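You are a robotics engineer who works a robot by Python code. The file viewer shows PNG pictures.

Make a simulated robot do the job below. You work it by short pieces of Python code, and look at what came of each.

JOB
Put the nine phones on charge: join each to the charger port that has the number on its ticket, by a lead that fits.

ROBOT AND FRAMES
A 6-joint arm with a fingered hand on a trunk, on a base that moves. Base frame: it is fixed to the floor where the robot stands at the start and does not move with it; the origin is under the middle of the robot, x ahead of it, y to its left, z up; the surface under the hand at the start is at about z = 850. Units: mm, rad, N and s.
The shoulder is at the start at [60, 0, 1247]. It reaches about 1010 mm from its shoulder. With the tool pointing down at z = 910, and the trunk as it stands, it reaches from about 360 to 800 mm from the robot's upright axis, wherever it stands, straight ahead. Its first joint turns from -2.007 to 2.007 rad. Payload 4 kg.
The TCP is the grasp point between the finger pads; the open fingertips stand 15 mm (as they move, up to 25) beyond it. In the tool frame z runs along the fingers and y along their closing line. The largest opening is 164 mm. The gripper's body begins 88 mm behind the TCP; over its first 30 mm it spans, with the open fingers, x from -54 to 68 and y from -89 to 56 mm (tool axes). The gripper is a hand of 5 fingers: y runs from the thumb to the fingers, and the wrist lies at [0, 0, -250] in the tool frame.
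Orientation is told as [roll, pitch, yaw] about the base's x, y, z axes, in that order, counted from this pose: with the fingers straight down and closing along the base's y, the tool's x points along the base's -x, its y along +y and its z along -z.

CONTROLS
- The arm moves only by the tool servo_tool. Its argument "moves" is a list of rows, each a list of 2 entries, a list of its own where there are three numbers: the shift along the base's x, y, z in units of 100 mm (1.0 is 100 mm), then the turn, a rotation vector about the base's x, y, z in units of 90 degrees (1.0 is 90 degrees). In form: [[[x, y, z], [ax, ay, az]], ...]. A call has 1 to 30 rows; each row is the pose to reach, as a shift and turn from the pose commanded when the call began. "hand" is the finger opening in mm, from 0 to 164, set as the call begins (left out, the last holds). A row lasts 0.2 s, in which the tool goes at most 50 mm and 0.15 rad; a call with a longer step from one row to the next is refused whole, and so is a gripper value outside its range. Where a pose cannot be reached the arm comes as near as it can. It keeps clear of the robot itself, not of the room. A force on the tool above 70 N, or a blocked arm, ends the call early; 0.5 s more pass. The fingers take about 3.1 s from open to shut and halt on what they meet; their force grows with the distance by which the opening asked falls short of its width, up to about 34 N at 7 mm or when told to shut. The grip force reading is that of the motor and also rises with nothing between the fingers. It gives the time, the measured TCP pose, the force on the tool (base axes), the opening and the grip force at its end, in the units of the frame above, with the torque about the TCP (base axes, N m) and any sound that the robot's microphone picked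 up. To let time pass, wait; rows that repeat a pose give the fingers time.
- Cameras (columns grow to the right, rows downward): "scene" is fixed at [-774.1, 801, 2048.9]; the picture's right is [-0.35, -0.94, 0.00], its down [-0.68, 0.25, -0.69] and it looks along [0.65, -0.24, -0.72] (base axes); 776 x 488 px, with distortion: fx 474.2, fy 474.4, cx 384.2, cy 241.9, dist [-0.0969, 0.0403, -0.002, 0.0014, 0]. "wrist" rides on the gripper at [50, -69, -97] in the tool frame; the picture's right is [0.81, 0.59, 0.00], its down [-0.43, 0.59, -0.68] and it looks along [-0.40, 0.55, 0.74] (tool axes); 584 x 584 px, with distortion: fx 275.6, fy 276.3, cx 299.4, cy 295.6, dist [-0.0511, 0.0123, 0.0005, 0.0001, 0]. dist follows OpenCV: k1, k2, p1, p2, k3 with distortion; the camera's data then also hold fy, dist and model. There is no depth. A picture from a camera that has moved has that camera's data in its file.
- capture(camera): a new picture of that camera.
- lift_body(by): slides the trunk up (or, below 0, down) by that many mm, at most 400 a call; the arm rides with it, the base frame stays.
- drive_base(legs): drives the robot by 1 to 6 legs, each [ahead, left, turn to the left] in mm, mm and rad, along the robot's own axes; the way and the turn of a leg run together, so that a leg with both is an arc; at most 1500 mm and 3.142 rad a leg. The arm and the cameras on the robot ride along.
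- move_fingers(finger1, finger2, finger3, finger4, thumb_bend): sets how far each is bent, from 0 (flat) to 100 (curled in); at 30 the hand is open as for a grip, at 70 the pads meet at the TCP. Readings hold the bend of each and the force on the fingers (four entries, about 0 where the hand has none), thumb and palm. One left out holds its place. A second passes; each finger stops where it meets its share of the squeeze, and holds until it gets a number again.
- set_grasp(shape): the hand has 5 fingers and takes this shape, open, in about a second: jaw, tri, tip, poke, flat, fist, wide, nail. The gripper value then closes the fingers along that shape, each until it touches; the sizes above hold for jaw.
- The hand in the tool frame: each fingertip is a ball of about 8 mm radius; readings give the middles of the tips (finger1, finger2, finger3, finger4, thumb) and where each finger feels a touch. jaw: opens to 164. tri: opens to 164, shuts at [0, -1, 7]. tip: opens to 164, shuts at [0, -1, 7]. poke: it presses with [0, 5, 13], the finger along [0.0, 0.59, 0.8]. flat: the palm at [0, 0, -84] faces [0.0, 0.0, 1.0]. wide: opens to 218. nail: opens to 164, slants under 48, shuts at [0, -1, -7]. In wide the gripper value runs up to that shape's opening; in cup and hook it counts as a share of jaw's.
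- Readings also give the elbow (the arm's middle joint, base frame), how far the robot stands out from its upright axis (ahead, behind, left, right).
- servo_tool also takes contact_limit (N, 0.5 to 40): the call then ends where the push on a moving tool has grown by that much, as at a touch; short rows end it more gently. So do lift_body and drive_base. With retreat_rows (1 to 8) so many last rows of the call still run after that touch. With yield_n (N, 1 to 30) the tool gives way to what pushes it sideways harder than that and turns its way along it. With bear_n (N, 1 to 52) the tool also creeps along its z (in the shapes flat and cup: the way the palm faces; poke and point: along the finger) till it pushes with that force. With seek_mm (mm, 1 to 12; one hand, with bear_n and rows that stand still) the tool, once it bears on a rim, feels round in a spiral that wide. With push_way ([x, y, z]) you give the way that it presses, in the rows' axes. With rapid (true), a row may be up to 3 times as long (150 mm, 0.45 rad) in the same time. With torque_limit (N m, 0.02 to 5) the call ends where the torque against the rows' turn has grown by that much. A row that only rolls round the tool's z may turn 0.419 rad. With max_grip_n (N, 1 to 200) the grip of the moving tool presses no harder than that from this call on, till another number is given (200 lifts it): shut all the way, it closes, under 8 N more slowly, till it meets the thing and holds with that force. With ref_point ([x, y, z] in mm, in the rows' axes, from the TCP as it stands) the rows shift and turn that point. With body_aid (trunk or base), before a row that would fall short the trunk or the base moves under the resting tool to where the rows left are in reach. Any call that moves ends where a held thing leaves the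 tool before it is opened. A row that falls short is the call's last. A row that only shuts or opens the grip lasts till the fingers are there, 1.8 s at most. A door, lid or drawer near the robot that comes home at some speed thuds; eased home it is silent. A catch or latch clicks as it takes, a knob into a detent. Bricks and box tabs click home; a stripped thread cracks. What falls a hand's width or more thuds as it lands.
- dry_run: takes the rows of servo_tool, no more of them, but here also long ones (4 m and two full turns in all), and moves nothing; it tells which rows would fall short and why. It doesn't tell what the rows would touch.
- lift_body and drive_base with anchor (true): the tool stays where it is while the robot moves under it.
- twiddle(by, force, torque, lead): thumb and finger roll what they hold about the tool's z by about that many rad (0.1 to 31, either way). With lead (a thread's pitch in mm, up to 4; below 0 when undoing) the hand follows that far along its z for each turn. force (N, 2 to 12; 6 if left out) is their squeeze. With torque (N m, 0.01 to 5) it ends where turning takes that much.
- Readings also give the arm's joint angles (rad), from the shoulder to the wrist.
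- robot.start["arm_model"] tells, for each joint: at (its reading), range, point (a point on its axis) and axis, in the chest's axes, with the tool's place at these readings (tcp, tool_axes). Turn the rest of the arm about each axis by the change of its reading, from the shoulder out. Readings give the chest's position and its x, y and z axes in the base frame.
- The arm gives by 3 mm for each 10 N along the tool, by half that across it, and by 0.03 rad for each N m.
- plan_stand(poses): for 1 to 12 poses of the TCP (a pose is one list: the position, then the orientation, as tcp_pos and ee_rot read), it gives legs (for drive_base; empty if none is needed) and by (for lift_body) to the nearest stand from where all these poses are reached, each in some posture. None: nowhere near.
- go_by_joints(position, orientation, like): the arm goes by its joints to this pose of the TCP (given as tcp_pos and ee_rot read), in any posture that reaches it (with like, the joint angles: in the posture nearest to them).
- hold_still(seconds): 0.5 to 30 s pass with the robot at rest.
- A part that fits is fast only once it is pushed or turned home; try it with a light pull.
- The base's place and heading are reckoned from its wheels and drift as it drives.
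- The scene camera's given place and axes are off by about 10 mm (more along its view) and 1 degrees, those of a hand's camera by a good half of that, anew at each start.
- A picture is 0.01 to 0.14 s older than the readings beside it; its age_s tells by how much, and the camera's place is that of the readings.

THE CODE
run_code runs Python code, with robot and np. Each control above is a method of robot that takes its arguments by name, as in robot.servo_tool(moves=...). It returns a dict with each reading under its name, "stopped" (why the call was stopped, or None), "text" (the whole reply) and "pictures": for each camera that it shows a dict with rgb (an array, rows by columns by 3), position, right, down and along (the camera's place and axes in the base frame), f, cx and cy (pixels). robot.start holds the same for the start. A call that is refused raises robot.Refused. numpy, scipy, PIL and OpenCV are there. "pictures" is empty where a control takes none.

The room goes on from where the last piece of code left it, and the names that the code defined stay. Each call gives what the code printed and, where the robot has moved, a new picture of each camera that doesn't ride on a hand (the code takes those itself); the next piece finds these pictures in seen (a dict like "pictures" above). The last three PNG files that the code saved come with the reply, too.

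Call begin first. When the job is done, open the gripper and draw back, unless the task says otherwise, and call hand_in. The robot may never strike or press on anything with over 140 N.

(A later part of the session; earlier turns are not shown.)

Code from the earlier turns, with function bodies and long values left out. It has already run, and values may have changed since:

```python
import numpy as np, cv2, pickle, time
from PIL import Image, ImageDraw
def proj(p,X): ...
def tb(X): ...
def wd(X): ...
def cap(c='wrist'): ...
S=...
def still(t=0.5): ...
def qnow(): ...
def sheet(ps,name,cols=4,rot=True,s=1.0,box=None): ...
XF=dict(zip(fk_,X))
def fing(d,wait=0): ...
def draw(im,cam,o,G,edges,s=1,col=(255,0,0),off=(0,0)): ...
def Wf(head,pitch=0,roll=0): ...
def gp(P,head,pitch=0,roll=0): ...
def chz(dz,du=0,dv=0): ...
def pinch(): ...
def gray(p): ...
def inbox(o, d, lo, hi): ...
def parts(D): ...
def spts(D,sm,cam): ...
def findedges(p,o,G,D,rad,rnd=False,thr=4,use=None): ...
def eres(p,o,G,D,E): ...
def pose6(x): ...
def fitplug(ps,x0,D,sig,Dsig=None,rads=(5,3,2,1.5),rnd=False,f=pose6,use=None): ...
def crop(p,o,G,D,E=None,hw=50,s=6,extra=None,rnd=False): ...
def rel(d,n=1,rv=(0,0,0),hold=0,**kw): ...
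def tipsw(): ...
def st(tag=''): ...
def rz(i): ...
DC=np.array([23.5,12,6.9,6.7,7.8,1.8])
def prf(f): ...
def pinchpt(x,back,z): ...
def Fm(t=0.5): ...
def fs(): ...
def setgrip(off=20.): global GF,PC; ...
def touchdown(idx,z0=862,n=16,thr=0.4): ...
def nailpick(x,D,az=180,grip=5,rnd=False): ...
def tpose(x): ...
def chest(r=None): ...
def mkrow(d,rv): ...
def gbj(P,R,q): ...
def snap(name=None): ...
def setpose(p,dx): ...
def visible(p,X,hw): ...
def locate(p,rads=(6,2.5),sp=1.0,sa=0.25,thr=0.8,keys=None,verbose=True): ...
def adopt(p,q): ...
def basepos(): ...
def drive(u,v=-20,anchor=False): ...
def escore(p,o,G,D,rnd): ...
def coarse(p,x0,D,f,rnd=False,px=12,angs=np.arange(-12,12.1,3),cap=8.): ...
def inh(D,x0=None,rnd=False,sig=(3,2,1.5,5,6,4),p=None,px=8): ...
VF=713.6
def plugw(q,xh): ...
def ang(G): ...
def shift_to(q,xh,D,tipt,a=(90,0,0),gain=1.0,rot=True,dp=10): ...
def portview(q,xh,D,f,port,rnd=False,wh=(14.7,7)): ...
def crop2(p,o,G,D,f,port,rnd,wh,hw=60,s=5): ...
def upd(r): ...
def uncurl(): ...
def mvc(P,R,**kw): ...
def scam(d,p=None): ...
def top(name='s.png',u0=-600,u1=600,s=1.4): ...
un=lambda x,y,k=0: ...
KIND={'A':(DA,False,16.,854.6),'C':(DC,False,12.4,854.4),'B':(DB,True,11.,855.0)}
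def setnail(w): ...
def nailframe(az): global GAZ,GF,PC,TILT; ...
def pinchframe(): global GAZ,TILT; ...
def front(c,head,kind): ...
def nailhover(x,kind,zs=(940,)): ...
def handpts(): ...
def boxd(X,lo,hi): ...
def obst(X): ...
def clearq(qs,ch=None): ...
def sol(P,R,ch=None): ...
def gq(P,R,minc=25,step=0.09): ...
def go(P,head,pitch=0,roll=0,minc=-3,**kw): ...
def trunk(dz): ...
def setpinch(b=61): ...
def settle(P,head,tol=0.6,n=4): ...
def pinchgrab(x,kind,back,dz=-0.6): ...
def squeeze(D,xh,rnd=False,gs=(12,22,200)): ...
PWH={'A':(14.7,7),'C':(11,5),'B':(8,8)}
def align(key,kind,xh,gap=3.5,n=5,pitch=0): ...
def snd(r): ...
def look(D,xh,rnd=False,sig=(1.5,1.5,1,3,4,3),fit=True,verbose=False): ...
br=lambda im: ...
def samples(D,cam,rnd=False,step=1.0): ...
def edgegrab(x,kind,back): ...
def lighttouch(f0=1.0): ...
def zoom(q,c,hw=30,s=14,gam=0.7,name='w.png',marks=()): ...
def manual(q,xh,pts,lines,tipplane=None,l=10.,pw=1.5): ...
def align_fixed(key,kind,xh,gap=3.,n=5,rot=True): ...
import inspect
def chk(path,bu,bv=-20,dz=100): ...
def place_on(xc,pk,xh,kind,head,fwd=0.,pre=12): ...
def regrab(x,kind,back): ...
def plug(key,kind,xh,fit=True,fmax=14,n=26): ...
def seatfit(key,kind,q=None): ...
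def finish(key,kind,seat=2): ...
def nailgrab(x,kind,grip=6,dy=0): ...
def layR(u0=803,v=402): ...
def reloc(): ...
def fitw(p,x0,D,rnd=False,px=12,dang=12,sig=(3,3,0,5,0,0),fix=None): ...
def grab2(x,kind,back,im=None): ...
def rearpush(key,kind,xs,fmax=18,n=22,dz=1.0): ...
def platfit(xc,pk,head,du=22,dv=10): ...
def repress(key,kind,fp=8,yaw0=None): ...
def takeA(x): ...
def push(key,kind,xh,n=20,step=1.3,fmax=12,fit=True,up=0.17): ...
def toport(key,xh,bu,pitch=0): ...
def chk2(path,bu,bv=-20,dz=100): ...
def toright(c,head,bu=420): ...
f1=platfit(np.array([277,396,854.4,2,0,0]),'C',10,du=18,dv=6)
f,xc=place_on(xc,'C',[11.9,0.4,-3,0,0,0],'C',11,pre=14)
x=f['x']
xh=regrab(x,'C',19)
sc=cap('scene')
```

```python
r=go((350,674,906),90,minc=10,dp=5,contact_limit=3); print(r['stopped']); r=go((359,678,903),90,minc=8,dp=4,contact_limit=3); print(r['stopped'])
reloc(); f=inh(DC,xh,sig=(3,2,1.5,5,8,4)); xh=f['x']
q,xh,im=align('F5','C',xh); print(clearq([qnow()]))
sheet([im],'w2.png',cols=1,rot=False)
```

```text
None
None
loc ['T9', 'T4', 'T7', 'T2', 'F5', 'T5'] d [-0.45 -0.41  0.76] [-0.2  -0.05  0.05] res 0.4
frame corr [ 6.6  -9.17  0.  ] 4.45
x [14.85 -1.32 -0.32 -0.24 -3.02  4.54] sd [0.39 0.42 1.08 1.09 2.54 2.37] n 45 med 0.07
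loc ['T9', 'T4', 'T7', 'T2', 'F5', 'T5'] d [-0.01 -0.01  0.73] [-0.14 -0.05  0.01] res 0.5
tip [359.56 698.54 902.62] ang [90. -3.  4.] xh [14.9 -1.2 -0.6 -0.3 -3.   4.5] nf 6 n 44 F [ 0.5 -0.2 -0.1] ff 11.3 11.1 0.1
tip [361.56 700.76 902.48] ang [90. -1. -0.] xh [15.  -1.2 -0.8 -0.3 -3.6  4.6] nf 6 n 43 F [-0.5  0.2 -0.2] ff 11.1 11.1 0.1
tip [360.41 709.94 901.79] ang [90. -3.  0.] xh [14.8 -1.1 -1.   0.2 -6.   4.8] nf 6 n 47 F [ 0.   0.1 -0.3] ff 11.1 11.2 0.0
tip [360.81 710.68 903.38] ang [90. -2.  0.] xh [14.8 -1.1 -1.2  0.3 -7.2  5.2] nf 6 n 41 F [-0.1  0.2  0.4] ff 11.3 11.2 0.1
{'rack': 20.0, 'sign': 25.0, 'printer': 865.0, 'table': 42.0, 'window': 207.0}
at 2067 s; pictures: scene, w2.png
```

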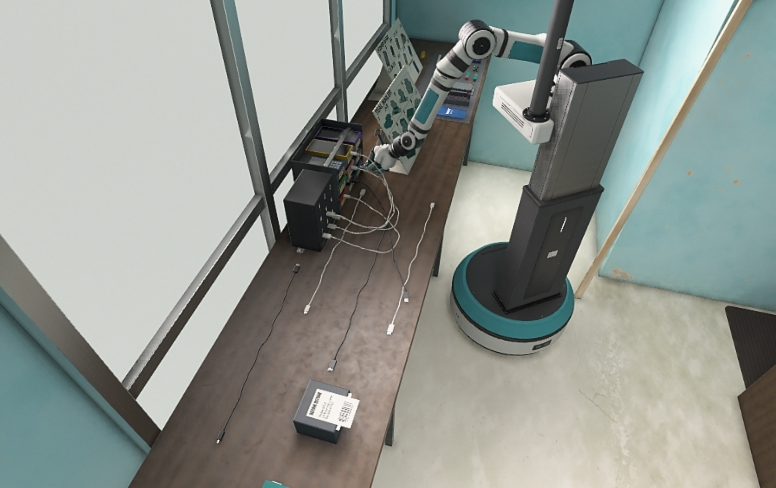

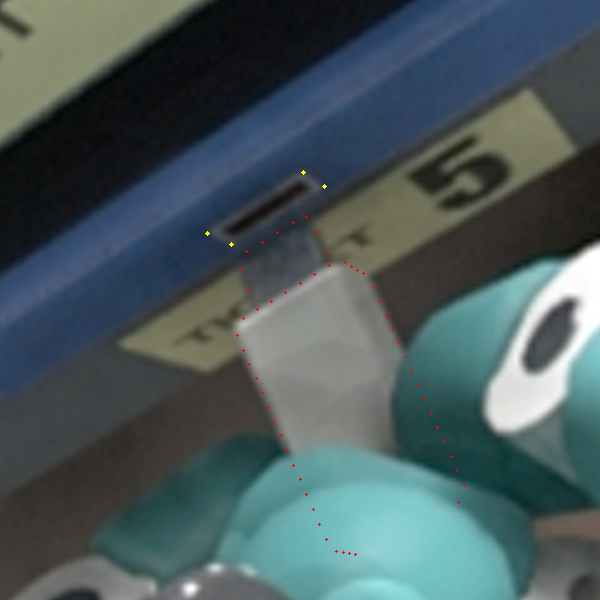

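```python
def retreat(key):
    if XF[key][0]>330:
        rel((-18,-12,6),4,contact_limit=3); rel((-6,-45,45),5)
    else: rel((0,-45,70),4)
src=inspect.getsource(finish).replace("rel((0,-45,70),4)","retreat(key)").replace("rel((0,-8,14),3,contact_limit=3)","rel((-3 if port[0]>330 else 0,-8,14),3,contact_limit=3)"); exec(src)
src=inspect.getsource(repress).replace("rel((0,-45,70),4)","retreat(key)"); exec(src)
xh=plug('F5','C',xh)
```

```text
tip [360.96 712.27 903.45] ang [90.  1.  0.] xh [14.9 -1.1 -1.1 -0.4 -5.1  4.8] nf 5 n 44 F [ 0.1 -0.6 -0.3] ff 11.1 11.3 0.1
tip [361.54 712.57 903.26] ang [90.  0. -0.] xh [14.9 -1.1 -1.2 -0.5 -5.5  4.7] nf 5 n 38 F [-0.4 -0.5 -0.3] ff 11.1 11.4 0.1
tip [361.47 713.63 902.86] ang [89.  0. -0.] xh [14.4 -1.2 -1.4 -1.2 -5.7  4.6] nf 5 n 34 F [-0.4 -1.6  0.2] ff 11.2 11.4 0.0
tip [361.44 714.11 902.97] ang [90.  1. -0.] xh [14.2 -0.9 -1.5 -0.8 -4.4  4.5] nf 5 n 35 F [-0.2 -2.  -0.1] ff 11.3 11.5 0.1
tip [361.47 714.74 902.57] ang [88.  0. -0.] xh [13.4 -1.4 -1.8 -2.3 -5.6  4.5] nf 5 n 35 F [-0.2 -3.4 -0.2] ff 11.4 11.3 0.1
tip [361.52 714.92 902.46] ang [87.  1. -0.] xh [12.9 -1.5 -1.8 -3.4 -5.1  4.3] nf 5 n 34 F [-0.4 -4.7 -0.6] ff 11.4 11.3 0.1
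tip [361.54 715.1  902.06] ang [88.  0. -0.] xh [12.5 -1.1 -1.9 -2.5 -5.4  4.2] nf 5 n 33 F [-0.8 -5.4 -0.5] ff 11.2 11.4 0.1
tip [361.6  715.38 902.15] ang [87.  0. -0.] xh [11.6 -1.2 -2.  -2.9 -5.2  4.4] nf 5 n 30 F [-1.3 -6.1 -0.5] ff 11.5 11.5 0.1
tip [361.54 715.53 902.2 ] ang [88. -0.  0.] xh [11.1 -1.2 -2.3 -2.6 -5.8  4.9] nf 5 n 29 F [-1.  -7.3 -0.5] ff 11.5 11.7 0.1
tip [361.5  715.9  901.58] ang [89. -0.  0.] xh [10.9 -0.5 -2.4 -1.3 -5.7  5.1] nf 5 n 29 F [-1.1 -7.2 -0.6] ff 11.3 12.0 0.1
tip [361.51 715.98 901.51] ang [89. -1.  1.] xh [10.3 -0.7 -2.6 -1.1 -6.6  5.6] nf 5 n 26 F [-1.1 -8.9 -1. ] ff 11.7 11.9 0.1
tip [361.47 716.25 900.36] ang [89. -1. -0.] xh [ 9.2 -0.6 -2.6 -1.2 -6.5  4.6] nf 5 n 27 F [ -1.2 -10.2  -0.9] ff 12.1 12.2 0.1
tip [361.21 716.41 900.76] ang [91.  0. -0.] xh [ 8.7 -0.4 -2.5  0.3 -5.   4.5] nf 5 n 28 F [ -1.4 -10.4  -1.1] ff 12.0 12.2 0.1
tip [361.49 716.49 900.75] ang [90.  1. -0.] xh [ 7.8 -0.1 -2.5  0.4 -4.8  4.8] nf 4 n 24 F [ -1.4 -11.1  -1.5] ff 11.9 12.6 0.1
tip [361.47 716.63 900.18] ang [90.  1.  1.] xh [ 6.7 -0.2 -2.8  0.2 -4.6  5.3] nf 4 n 24 F [ -1.6 -11.5  -1.8] ff 12.1 12.7 0.0
tip [361.37 720.55 901.43] ang [91.  1.  0.] xh [ 7.1 -0.4 -2.9  0.9 -4.6  5.2] nf 4 n 14 F [-1.9 -7.7 -1. ] ff 11.1 12.0 0.1
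tip [360.93 720.66 901.17] ang [92.  1.  0.] xh [ 6.8  0.1 -3.   1.9 -4.5  4.9] nf 4 n 17 F [-2.1 -9.3 -0.9] ff 11.2 12.7 0.1
tip [360.77 720.76 900.79] ang [91.  1.  0.] xh [ 6.3 -0.  -3.   1.  -4.7  5. ] nf 4 n 15 F [ -1.5 -10.5  -1.4] ff 11.9 12.2 0.1
tip [360.69 720.63 901.03] ang [92.  0. -0.] xh [ 5.8  0.1 -3.1  1.8 -4.8  4.5] nf 4 n 14 F [ -1.8 -11.2  -1.2] ff 11.6 12.5 0.1
tip [360.5  720.71 900.88] ang [92.  0. -0.] xh [ 4.9  0.2 -3.1  1.5 -4.9  4.6] nf 4 n 16 F [ -1.9 -11.8  -1. ] ff 11.9 12.6 0.0
tip [360.87 720.83 900.6 ] ang [91.  1. -0.] xh [ 3.8 -0.1 -3.3  1.  -4.5  4.4] nf 4 n 12 F [ -1.7 -11.8  -0.9] ff 12.0 12.5 0.0
tip [360.38 720.94 900.49] ang [91.  1. -0.] xh [ 2.6  0.4 -3.3  0.9 -4.2  4.3] nf 4 n 12 F [ -1.4 -12.7  -0.9] ff 12.2 12.5 0.1
SNAP False
at 2094 s; pictures: scene, w2.png
```

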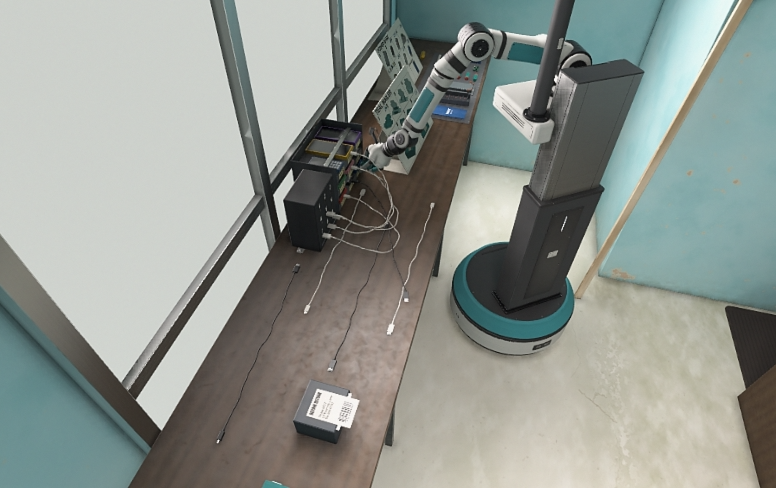

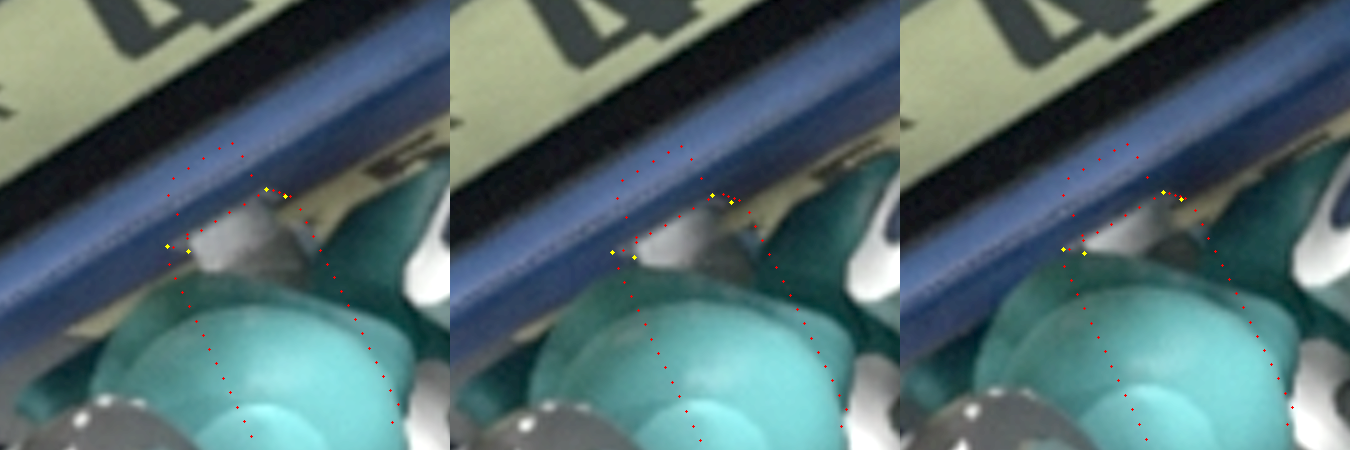

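```python
sheet([finish('F5','C',seat=1)],'w2.png',cols=1,rot=False)
go((345,660,925),90,minc=10); q,f=seatfit('F5','C'); zoom(q,proj(q,wd(XF['F5']))[0],hw=45,s=9)
```

```text
seat [ -1.13 -11.92  -1.5 ] [12.2, 0.0, 0.0, 12.5, 0.0, 0.1]
pull [-1.08  2.1  -2.74] [10.0, 0.0, 0.0, 11.2, 0.0, 0.1]
before release [-2.46 -1.67 -1.46]
still touching [0.0, 0.0, 0.0, 3.5, 0.0, 0.1] [None, None, None, [-16.7, -11.4, 12.9], None]
F5 seated [361.27 713.12 903.05  88.46  -0.66  -0.71] n 31 med 0.08
F5 seated [361.34 712.51 903.04  88.1   -1.34  -2.48] n 51 med 0.10
at 2119 s; pictures: scene, w2.png, w.png
```

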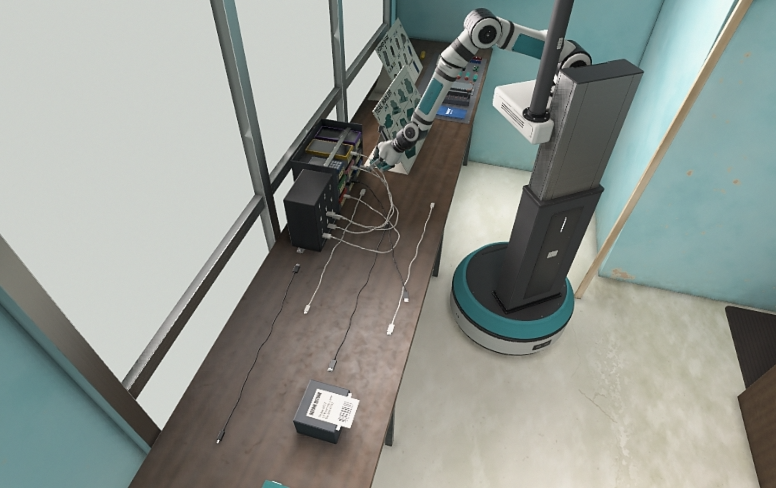

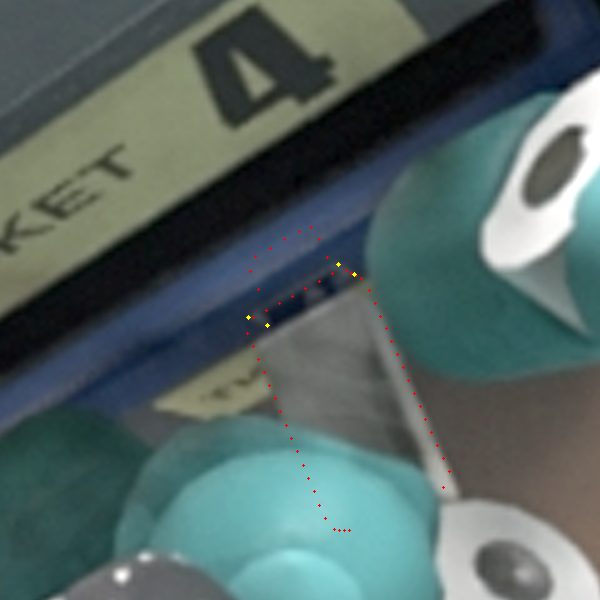

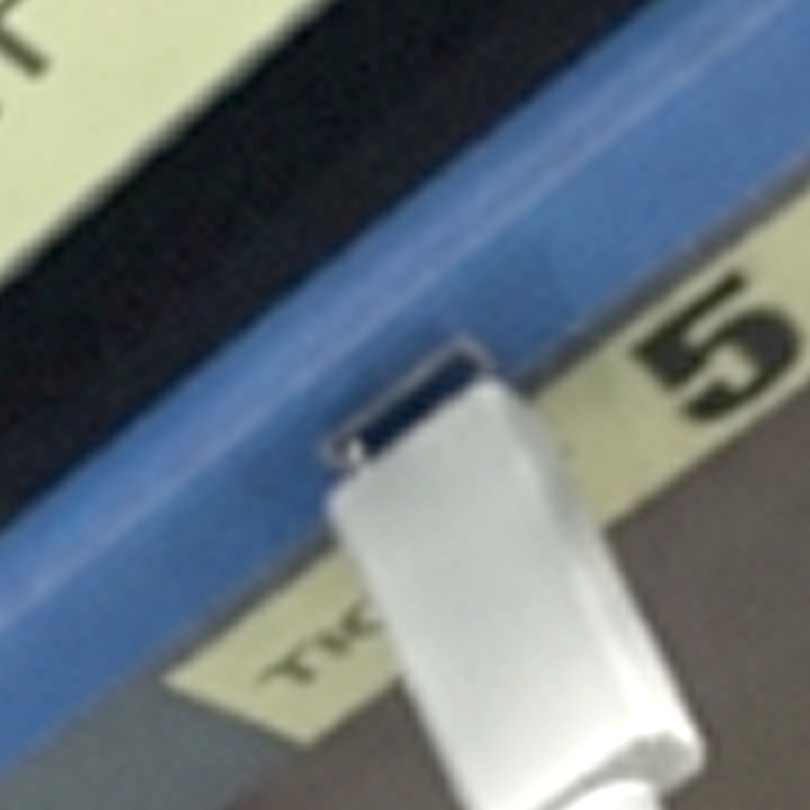

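```python
def seatfit(key,kind,q=None,verbose=True):
    D,rnd=KIND[kind][:2]; port=XF[key]
    if q is None: still(); q,ob=locate(snap(),verbose=False)
    fs_=[fitplug([q],[port[0],VF-g,port[2],90,0,0],D,[1.5,1,0.3,4,3,3],rnd=rnd,use=lambda s:s[0]==0,rads=(2.5,2,1.5)) for g in (0.4,2.0,3.3,4.6)]
    f=max(fs_,key=lambda f:f['n']/(0.25+f['med']))
    print(key,'seated',f['x'],'n',f['n'],'med %.2f'%f['med'],'| all',[(round(g['x'][1],1),g['n'],round(g['med'],2)) for g in fs_]); return q,f
q,f=seatfit('F5','C',q); sheet([crop2(q,*pose6(f['x']),DC,f,XF['F5'],False,PWH['C'])],'w2.png',cols=1,rot=False)
```

```text
F5 seated [361.17 710.42 903.11  88.77  -2.43  -1.87] n 61 med 0.10 | all [(np.float64(712.5), 48, 0.1), (np.float64(710.5), 61, 0.11), (np.float64(710.5), 61, 0.1), (np.float64(710.4), 61, 0.1)]
at 2119 s; pictures: w2.png
```

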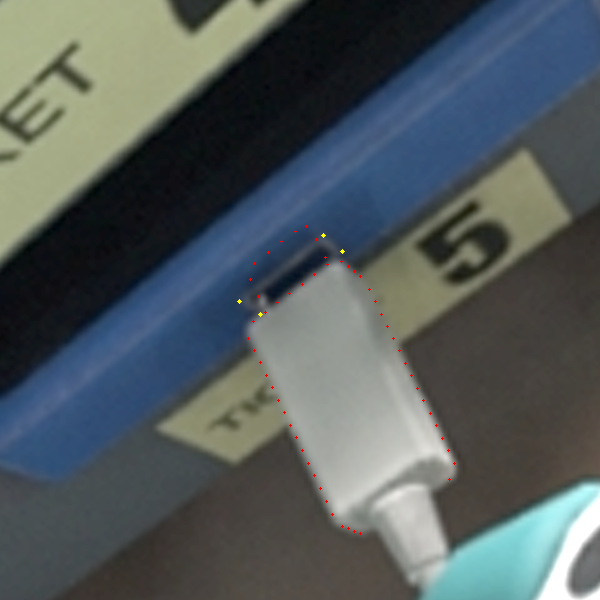

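```python
def rearpush(key,kind,xs,fmax=17,n=22,dz=1.0,roll=0,b=78):
    D,rnd,w,_=KIND[kind]; port=XF[key]
    P=pinchpt(xs,D[0]+6.5,xs[2]+dz-np.sin(np.radians(xs[4]))*(D[0]+3))
    fing({0:62,3:62}); go(P+[0,0,18],90,0,roll,contact_limit=3); still(); p=snap(); q,ob=locate(p,verbose=False)
    if len(ob)>=3: adopt(p,q)
    go(P+[0,0,3],90,0,roll,contact_limit=3); settle(P,90); st('at')
    rel((0,0,0),1,max_grip_n=6); fing({0:b,3:b},1); st('closed'); print(S.r.get('touch'))
    rel((0,0,0),1,max_grip_n=200); fing({0:b,3:b},1); st('sq'); S.snap=False
    for k in range(n):
        rel((0,1.4,0.05),2,hold=1); F=Fm(); print(F,S.r['finger forces'],S.r['bend'][0],S.r['bend'][3])
        if S.snap or F[1]<-fmax or S.r['finger forces'][4]>1.5: break
    if S.snap:
        for k in range(3):
            rel((0,1.4,0),2,hold=1); F=Fm()
            if F[1]<-10: break
        print('seat',F)
    print(S.r.get('touch'))
    for k in range(14):
        rel((0,-2,0),2,hold=1); F=Fm()
        if F[1]>-2.5: break
    fing({0:62,3:62},0.5); print(S.r['finger forces']); rel((-3 if port[0]>330 else 0,-2,20),3,contact_limit=3)
    q,f=seatfit(key,kind); zoom(q,proj(q,wd(port))[0],hw=45,s=8); return f
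f=rearpush('F5','C',f['x'],roll=-3)
```

```text
frame corr [ 6.44 -8.67  0.  ] 4.41
at pinch [362.13 679.72 905.95] F [-0.87 -0.51  0.1 ] ff [0.1, 0.1, 0.0, 0.0, 0.1, 0.1] bend [62.0, 83.0, 92.0, 62.0, 100.0] stop None 
closed pinch [362.06 679.8  906.05] F [-0.07  0.18  0.12] ff [0.0, 0.0, 0.1, 0.0, 0.0, 0.1] bend [72.0, 81.0, 91.0, 71.0, 100.0] stop None 
None
sq pinch [362.12 679.58 906.05] F [-0.18 -0.29  0.19] ff [0.0, 0.0, 0.1, 0.0, 0.0, 0.0] bend [73.0, 83.0, 92.0, 73.0, 100.0] stop None 
[ 0.09 -0.04  0.05] [0.0, 0.1, 0.0, 0.0, 0.1, 0.0] 73.0 73.0
[-0.25 -0.56 -0.11] [0.1, 0.0, 0.0, 0.1, 0.0, 0.0] 73.0 73.0
[-0.17 -0.19  0.02] [0.0, 0.0, 0.0, 0.0, 0.0, 0.0] 73.0 73.0
[-0.39 -0.28 -0.1 ] [0.0, 0.0, 0.0, 0.0, 0.1, 0.0] 73.0 73.0
[-0.17  0.03 -0.11] [0.0, 0.0, 0.1, 0.0, 0.0, 0.1] 73.0 73.0
[-0.22 -0.26  0.08] [0.0, 0.0, 0.0, 0.1, 0.0, 0.1] 73.0 73.0
[-0.17 -0.21  0.09] [0.0, 0.0, 0.1, 0.0, 0.1, 0.0] 73.0 73.0
[ 0.33  0.01 -0.07] [0.1, 0.0, 0.0, 0.1, 0.1, 0.0] 73.0 73.0
[-0.6   0.12  0.23] [0.0, 0.0, 0.0, 0.0, 0.0, 0.0] 73.0 73.0
[ 0.1  -0.65  0.34] [0.0, 0.0, 0.0, 0.0, 0.0, 0.1] 73.0 73.0
[-0.1  -0.12  0.21] [0.0, 0.0, 0.0, 0.1, 0.0, 0.1] 73.0 73.0
[-0.13 -0.48  0.19] [0.0, 0.1, 0.0, 0.0, 0.0, 0.1] 73.0 73.0
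[ 0.27 -0.26  0.47] [0.0, 0.0, 0.0, 0.0, 0.0, 0.1] 73.0 73.0
[-0.1  -0.07  0.26] [0.1, 0.0, 0.1, 0.0, 0.1, 0.1] 73.0 73.0
[-0.1  -0.29  0.23] [0.0, 0.1, 0.0, 0.0, 0.0, 0.0] 73.0 73.0
[ 0.24 -0.04  0.29] [0.1, 0.0, 0.0, 0.0, 0.0, 0.0] 73.0 73.0
[-0.03 -0.42  0.46] [0.0, 0.0, 0.1, 0.0, 0.0, 0.0] 73.0 73.0
[0.21 0.19 0.57] [0.0, 0.0, 0.0, 0.0, 0.1, 0.0] 73.0 73.0
[-0.05 -0.3  -0.1 ] [0.0, 0.0, 0.1, 0.1, 0.1, 0.0] 73.0 73.0
[-0.38 -0.48  0.21] [0.0, 0.0, 0.0, 0.0, 0.0, 0.1] 73.0 73.0
[-0.09 -0.31  0.47] [0.1, 0.0, 0.1, 0.1, 0.1, 0.1] 73.0 73.0
[-0.19 -0.44  0.26] [0.0, 0.1, 0.0, 0.0, 0.1, 0.1] 73.0 73.0
None
[6.9, 0.0, 0.1, 6.4, 0.0, 0.0]
F5 seated [360.55 709.46 903.05  85.79  -1.88  -0.25] n 22 med 0.14 | all [(np.float64(713.1), 20, 0.11), (np.float64(711.9), 23, 0.25), (np.float64(711.6), 20, 0.12), (np.float64(709.5), 22, 0.14)]
at 2166 s; pictures: scene, w.png
```

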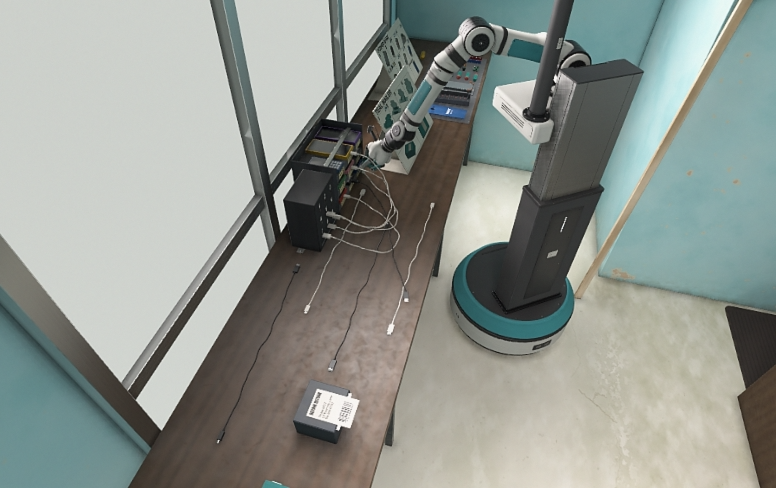

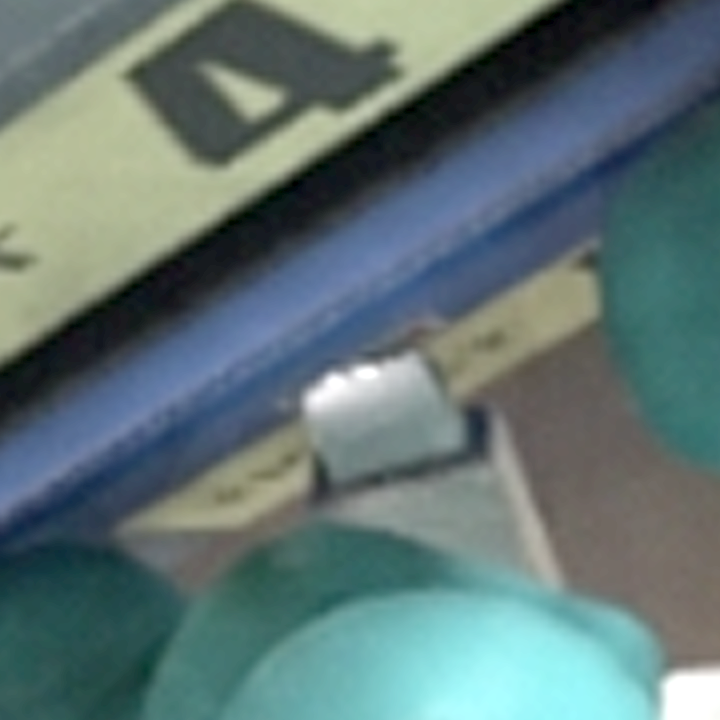

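```python
print(pinch(),S.r['finger forces'])
rel((-6,-16,6),4,contact_limit=3); still(); p=snap(); q,ob=locate(p); S.last=q
zoom(q,proj(q,wd(XF['F5']+[0,-10,0]))[0],hw=55,s=8); sheet([p],'w2.png',cols=1,s=1.4)
sc=cap('scene'); Image.fromarray(sc['rgb'][130:230,320:420]).resize((900,900),Image.BICUBIC).save('s.png')
```

```text
[360.58 701.39 907.1 ] [0.1, 0.0, 0.0, 0.0, 0.0, 0.0]
loc ['T9', 'T4', 'T7', 'T2'] d [-0.02  0.66  0.15] [-0.05 -0.04  0.01] res 0.6
at 2168 s; pictures: scene, w.png, w2.png, s.png
```

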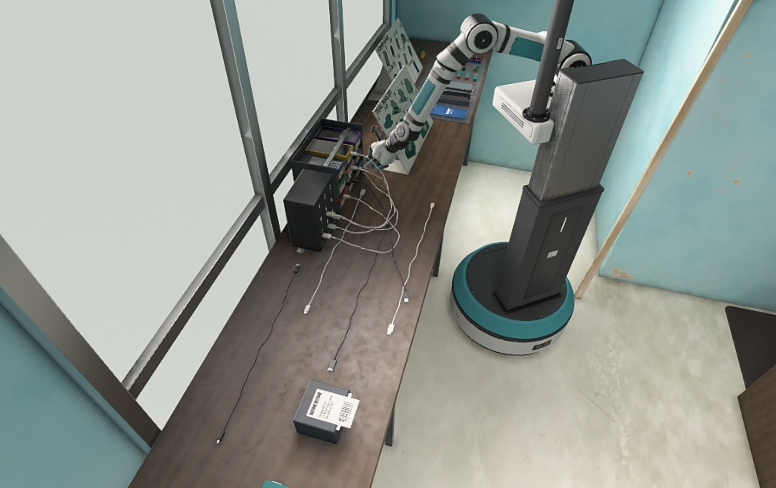

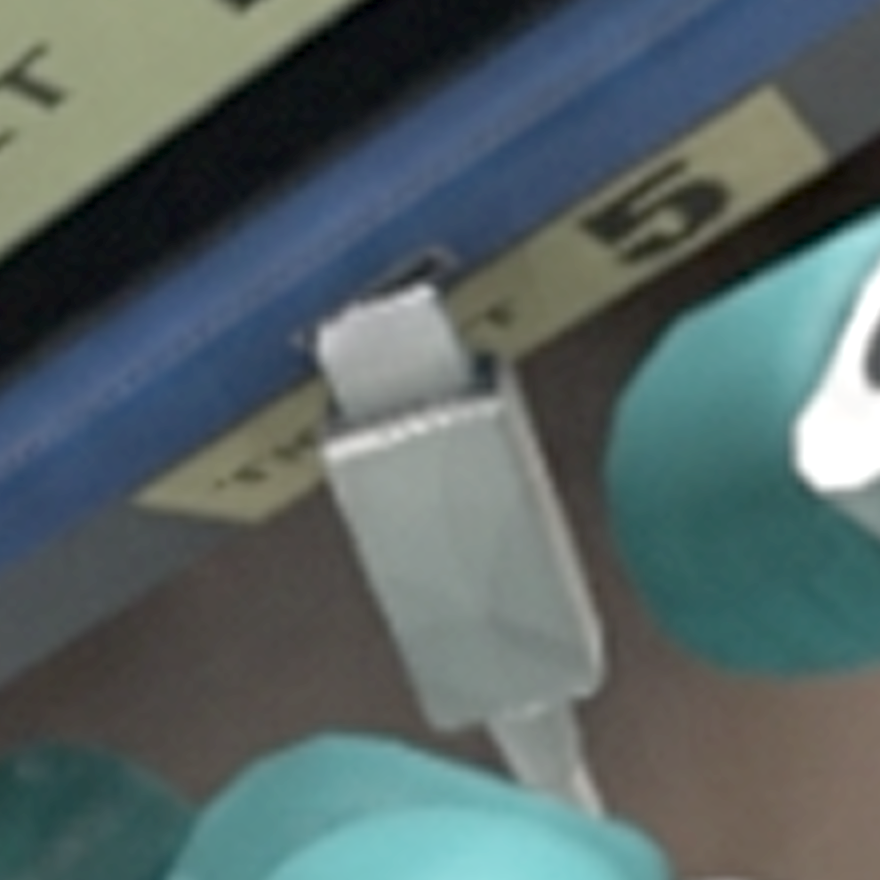

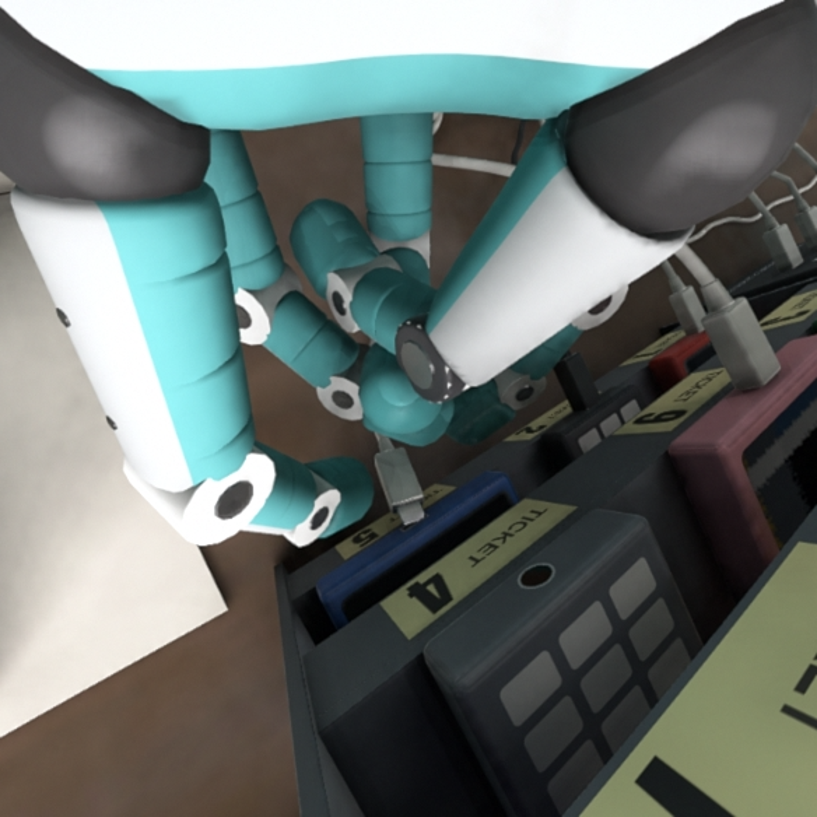

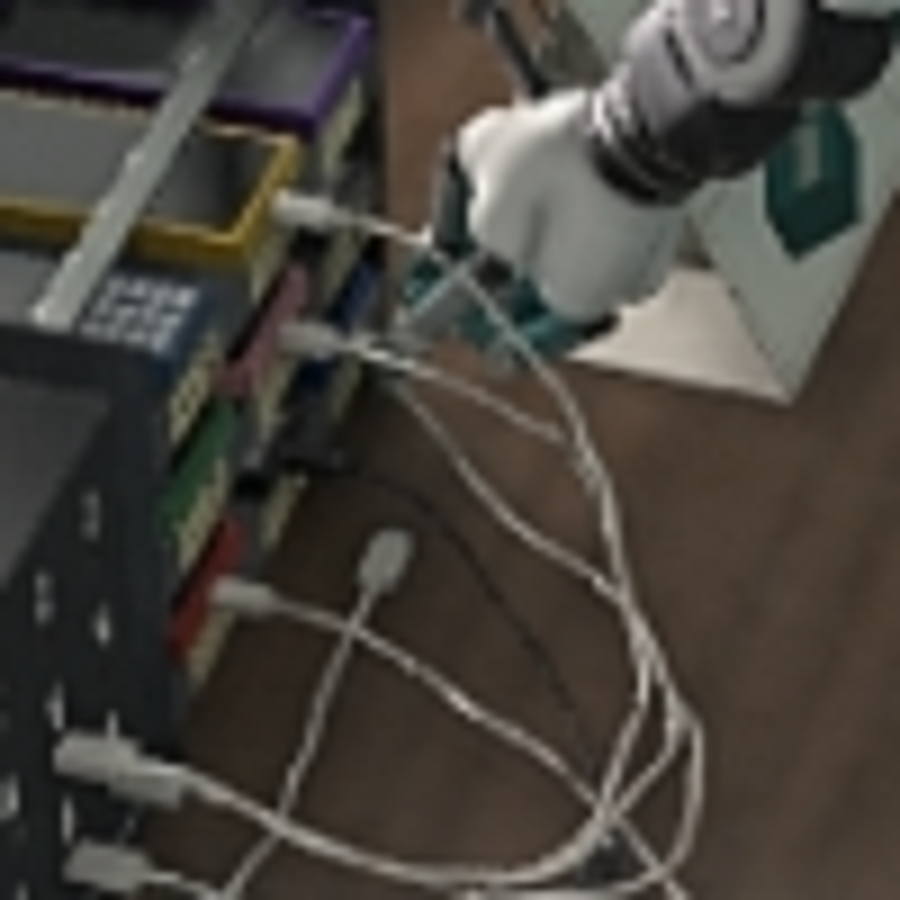

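```python
q1=q
rel((-6,-8,4),3,contact_limit=3); still(); p=snap(); q2,ob=locate(p)
port=XF['F5']; res=[]
for pit in (15,25,35):
  for yaw in (75,85):
    for ro in (-12,0,12):
        G=Wf(yaw,pit,ro); o=tb(wd([port[0]-0.3,714.6,port[2]])-G[:,0]*DC[3])
        f=fitplug([q1,q2],[*o,yaw,pit,ro],DC,[2,2,2,8,8,10],rads=(4,3,2,1.5)); res.append(f)
res.sort(key=lambda f:-f['n']/(0.25+f['med']))
for f in res[:5]: print(f['x'],f['n'],f['med'])
f=res[0]; sheet([crop(qq,*pose6(f['x']),DC,E,hw=50,s=6) for qq,E in zip((q1,q2),f['E'])],'w.png',cols=2,rot=False)
```

```text
loc ['T9', 'F4', 'T4', 'T7', 'T2'] d [ 0.92 -0.08  0.17] [-0.06 -0.04  0.04] res 0.6
[359.19 708.73 898.72  69.75  39.65   4.81] 131 0.11777557274866586
[359.17 708.75 898.64  69.83  39.47   4.46] 130 0.11572452898400945
[359.25 708.65 898.94  69.6   39.95   5.32] 131 0.11866585690261658
[359.19 708.73 898.71  69.72  39.67   4.84] 131 0.11993917221708628
[359.12 708.82 898.43  69.88  39.33   4.19] 131 0.1205357536265297
at 2169 s; pictures: scene, w.png
```

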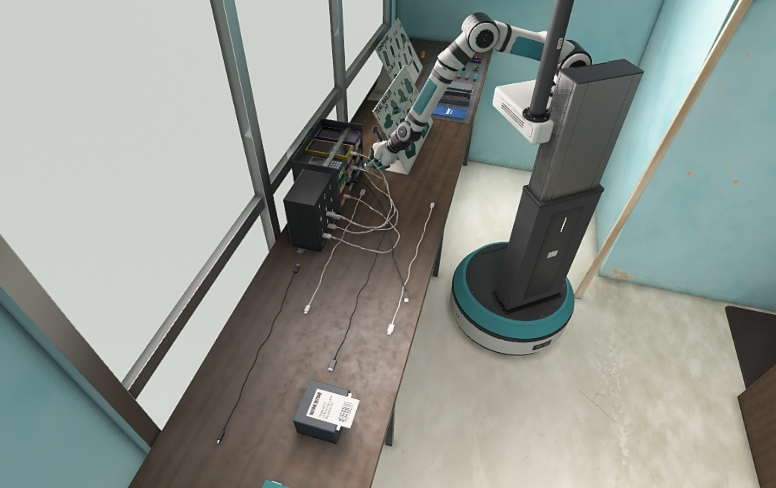

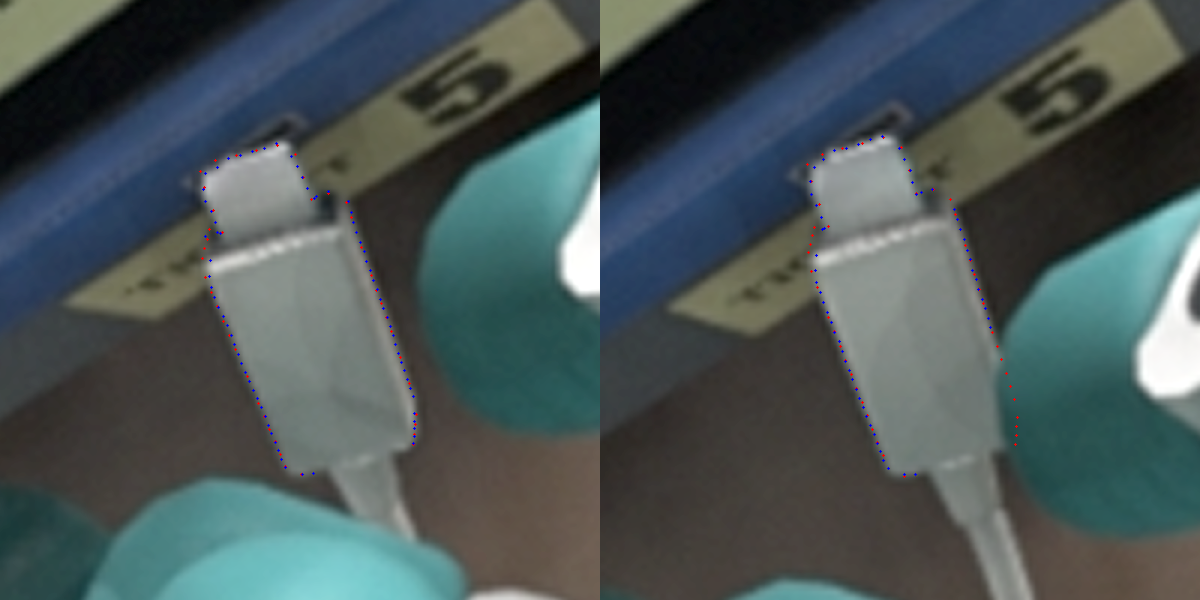

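```python
xs=f['x'].copy(); adopt(p,q2)
def gpt(xs,back):
    o,G=pose6(xs); return tb(o-G[:,0]*back)
P=gpt(xs,17); print(P); fing({0:62,3:62})
hd,pt=77,15
r=go(P+[-2,-6,26],hd,pt,dp=6,contact_limit=3); print(r['stopped'],clearq([qnow()])); still(); p=snap()
f=fitplug([p],xs,DC,[2,2,0.5,3,2,3],rads=(4,3,2,1.5)); print(f['x'],f['n'],f['med']); im1=crop(p,*pose6(f['x']),DC,f['E'][0],hw=50,s=6); xs=f['x']; P=gpt(xs,17)
r=go(P+[0,-1,10],hd,pt,dp=3,contact_limit=3); print(r['stopped']); still(); p=snap()
f=fitplug([p],xs,DC,[2,2,0.5,3,2,3],rads=(3,2,1.5)); print(f['x'],f['n'],f['med']); im2=crop(p,*pose6(f['x']),DC,f['E'][0],hw=50,s=6); xs=f['x']; P=gpt(xs,17)
print(P,pinch(),tipsw()[[0,3]],clearq([qnow()])); sheet([im1,im2],'w.png',cols=2,rot=False)
```

```text
frame corr [ 7.9  -9.02  0.  ] 4.45
[354.66 696.45 887.87]
None {'rack': 7.0, 'sign': 24.0, 'printer': 822.0, 'table': 47.0, 'window': 194.0}
[359.78 707.5  898.84  70.42  38.67   5.57] 54 0.13057479920462556
None
[360.1  709.32 898.92  70.52  38.8    5.88] 55 0.13647052151810743
[355.69 696.83 888.27] [355.58 696.3  898.39] [[377.83 691.77 900.88]
 [333.93 703.42 901.98]] {'rack': 3.0, 'sign': 25.0, 'printer': 822.0, 'table': 31.0, 'window': 190.0}
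at 2175 s; pictures: scene, w.png
```

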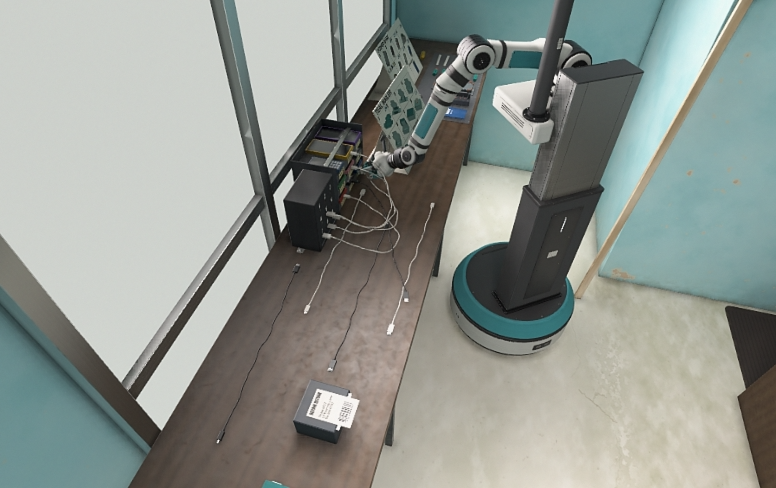

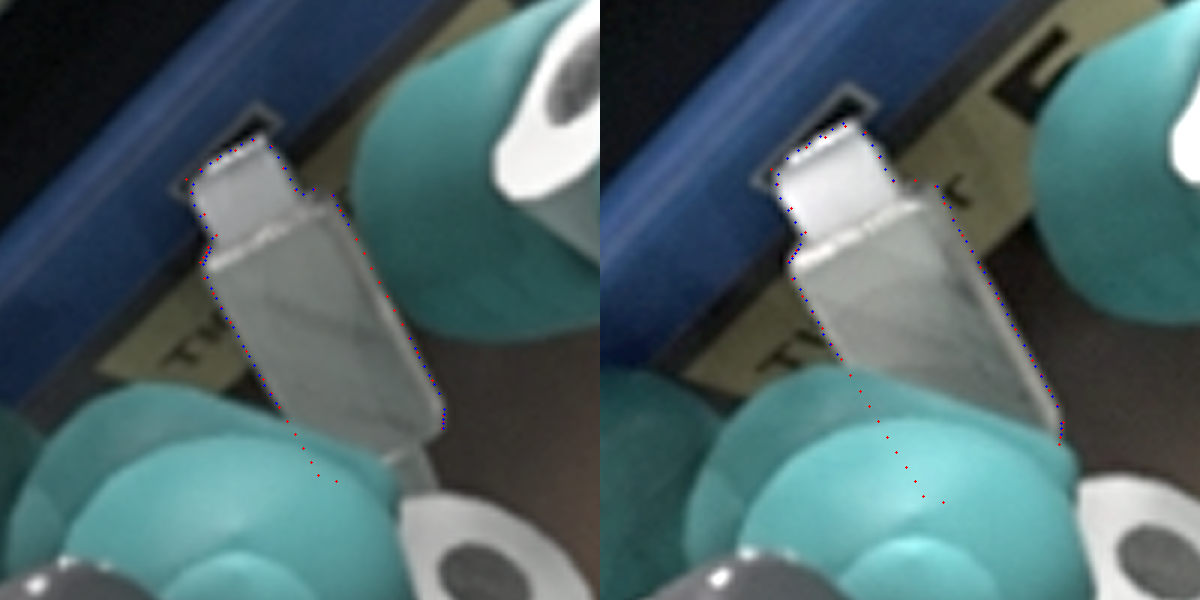

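```python
fing({0:64,3:64}); P=gpt(xs,17.5)
go(P+[0,0,3],hd,pt,dp=3); e=settle(P,hd); print(e); st('at'); print(tipsw()[[0,3]])
rel((0,0,0),1,max_grip_n=7)
b=np.interp((6.2+7+1.8)/0.951,[12.1,20.2,28.7],[68,64,60]); fing({0:b,3:b}); fing({0:74,3:74},1); st('closed'); print(S.r.get('touch'))
still(); p=snap()
x0=np.array([16,0,7,-6,24,5.]); f=inh(DC,x0,sig=(3,2,3,6,10,6),p=p,px=6); xh=f['x']; sheet([f['im']],'w.png',cols=1,rot=False)
```

```text
[0.68 0.04 0.01]
at pinch [355.9  695.82 888.32] F [-0.64  0.03  0.2 ] ff [0.0, 0.1, 0.0, 0.1, 0.0, 0.1] bend [64.0, 83.0, 92.0, 64.0, 100.0] stop None 
[[374.18 691.38 890.63]
 [336.83 699.86 890.79]]
closed pinch [355.97 695.74 888.32] F [0.24 0.13 0.49] ff [2.0, 0.0, 0.0, 2.1, 0.0, 0.0] bend [67.0, 81.0, 91.0, 68.0, 100.0] stop None 
[[7.5, -4.5, 6.2], None, None, [-5.9, -3.0, 8.2], None]
x [14.13 -2.39  8.52 -0.36 23.09  8.06] sd [0.56 0.62 1.48 1.55 3.59 3.01] n 36 med 0.17
at 2186 s; pictures: scene, w.png
```

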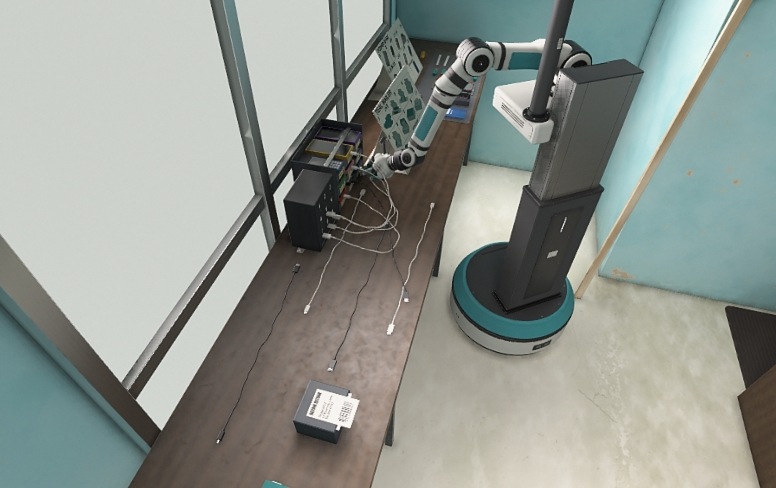

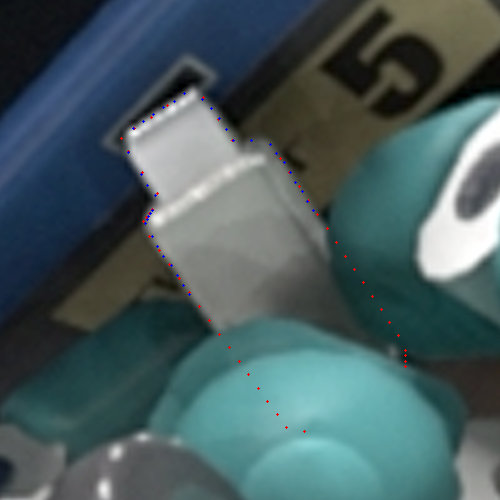

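```python
rel((0,0,0),1,max_grip_n=10); fing({0:75,3:75},0.5); print(S.r['finger forces'])
rel((-4,-14,2),4); go((345,650,915),78,8,dp=10); go((345,560,960),65,0,dp=20); go((350,470,980),40,dp=20); drive(425)
print(pinch(),S.r['finger forces']); go((235,396,920),12,dp=20)
xc=np.array([278,396,854.4,2,0,0]); go((240,385,890),8); still(); p=snap(); f1=fitw(p,xc,DC,px=20,dang=6)
f=inh(DC,xh,sig=(3,2,3,6,10,6),p=p,px=6); xh=f['x']; sheet([cv2.resize(f1['im'],(500,500)),f['im']],'w.png',cols=2,rot=False); sheet([p],'w2.png',cols=1,s=1.3)
```

```text
[3.6, 0.1, 0.0, 3.8, 0.1, 0.0]
base (array([425.78, -24.93,   0.  ]), np.float64(-0.005265804660274237)) None
[253.49 472.4  979.64] [3.7, 0.0, 0.0, 3.6, 0.0, 0.0]
fit [278.45 394.87 854.4    4.98   0.     0.  ] n 56 med 0.20 sc 0.63
x [13.28 -2.45  8.52 -1.51 24.02 11.09] sd [0.55 0.64 1.53 1.55 3.42 2.66] n 37 med 0.12
at 2198 s; pictures: scene, w.png, w2.png
```

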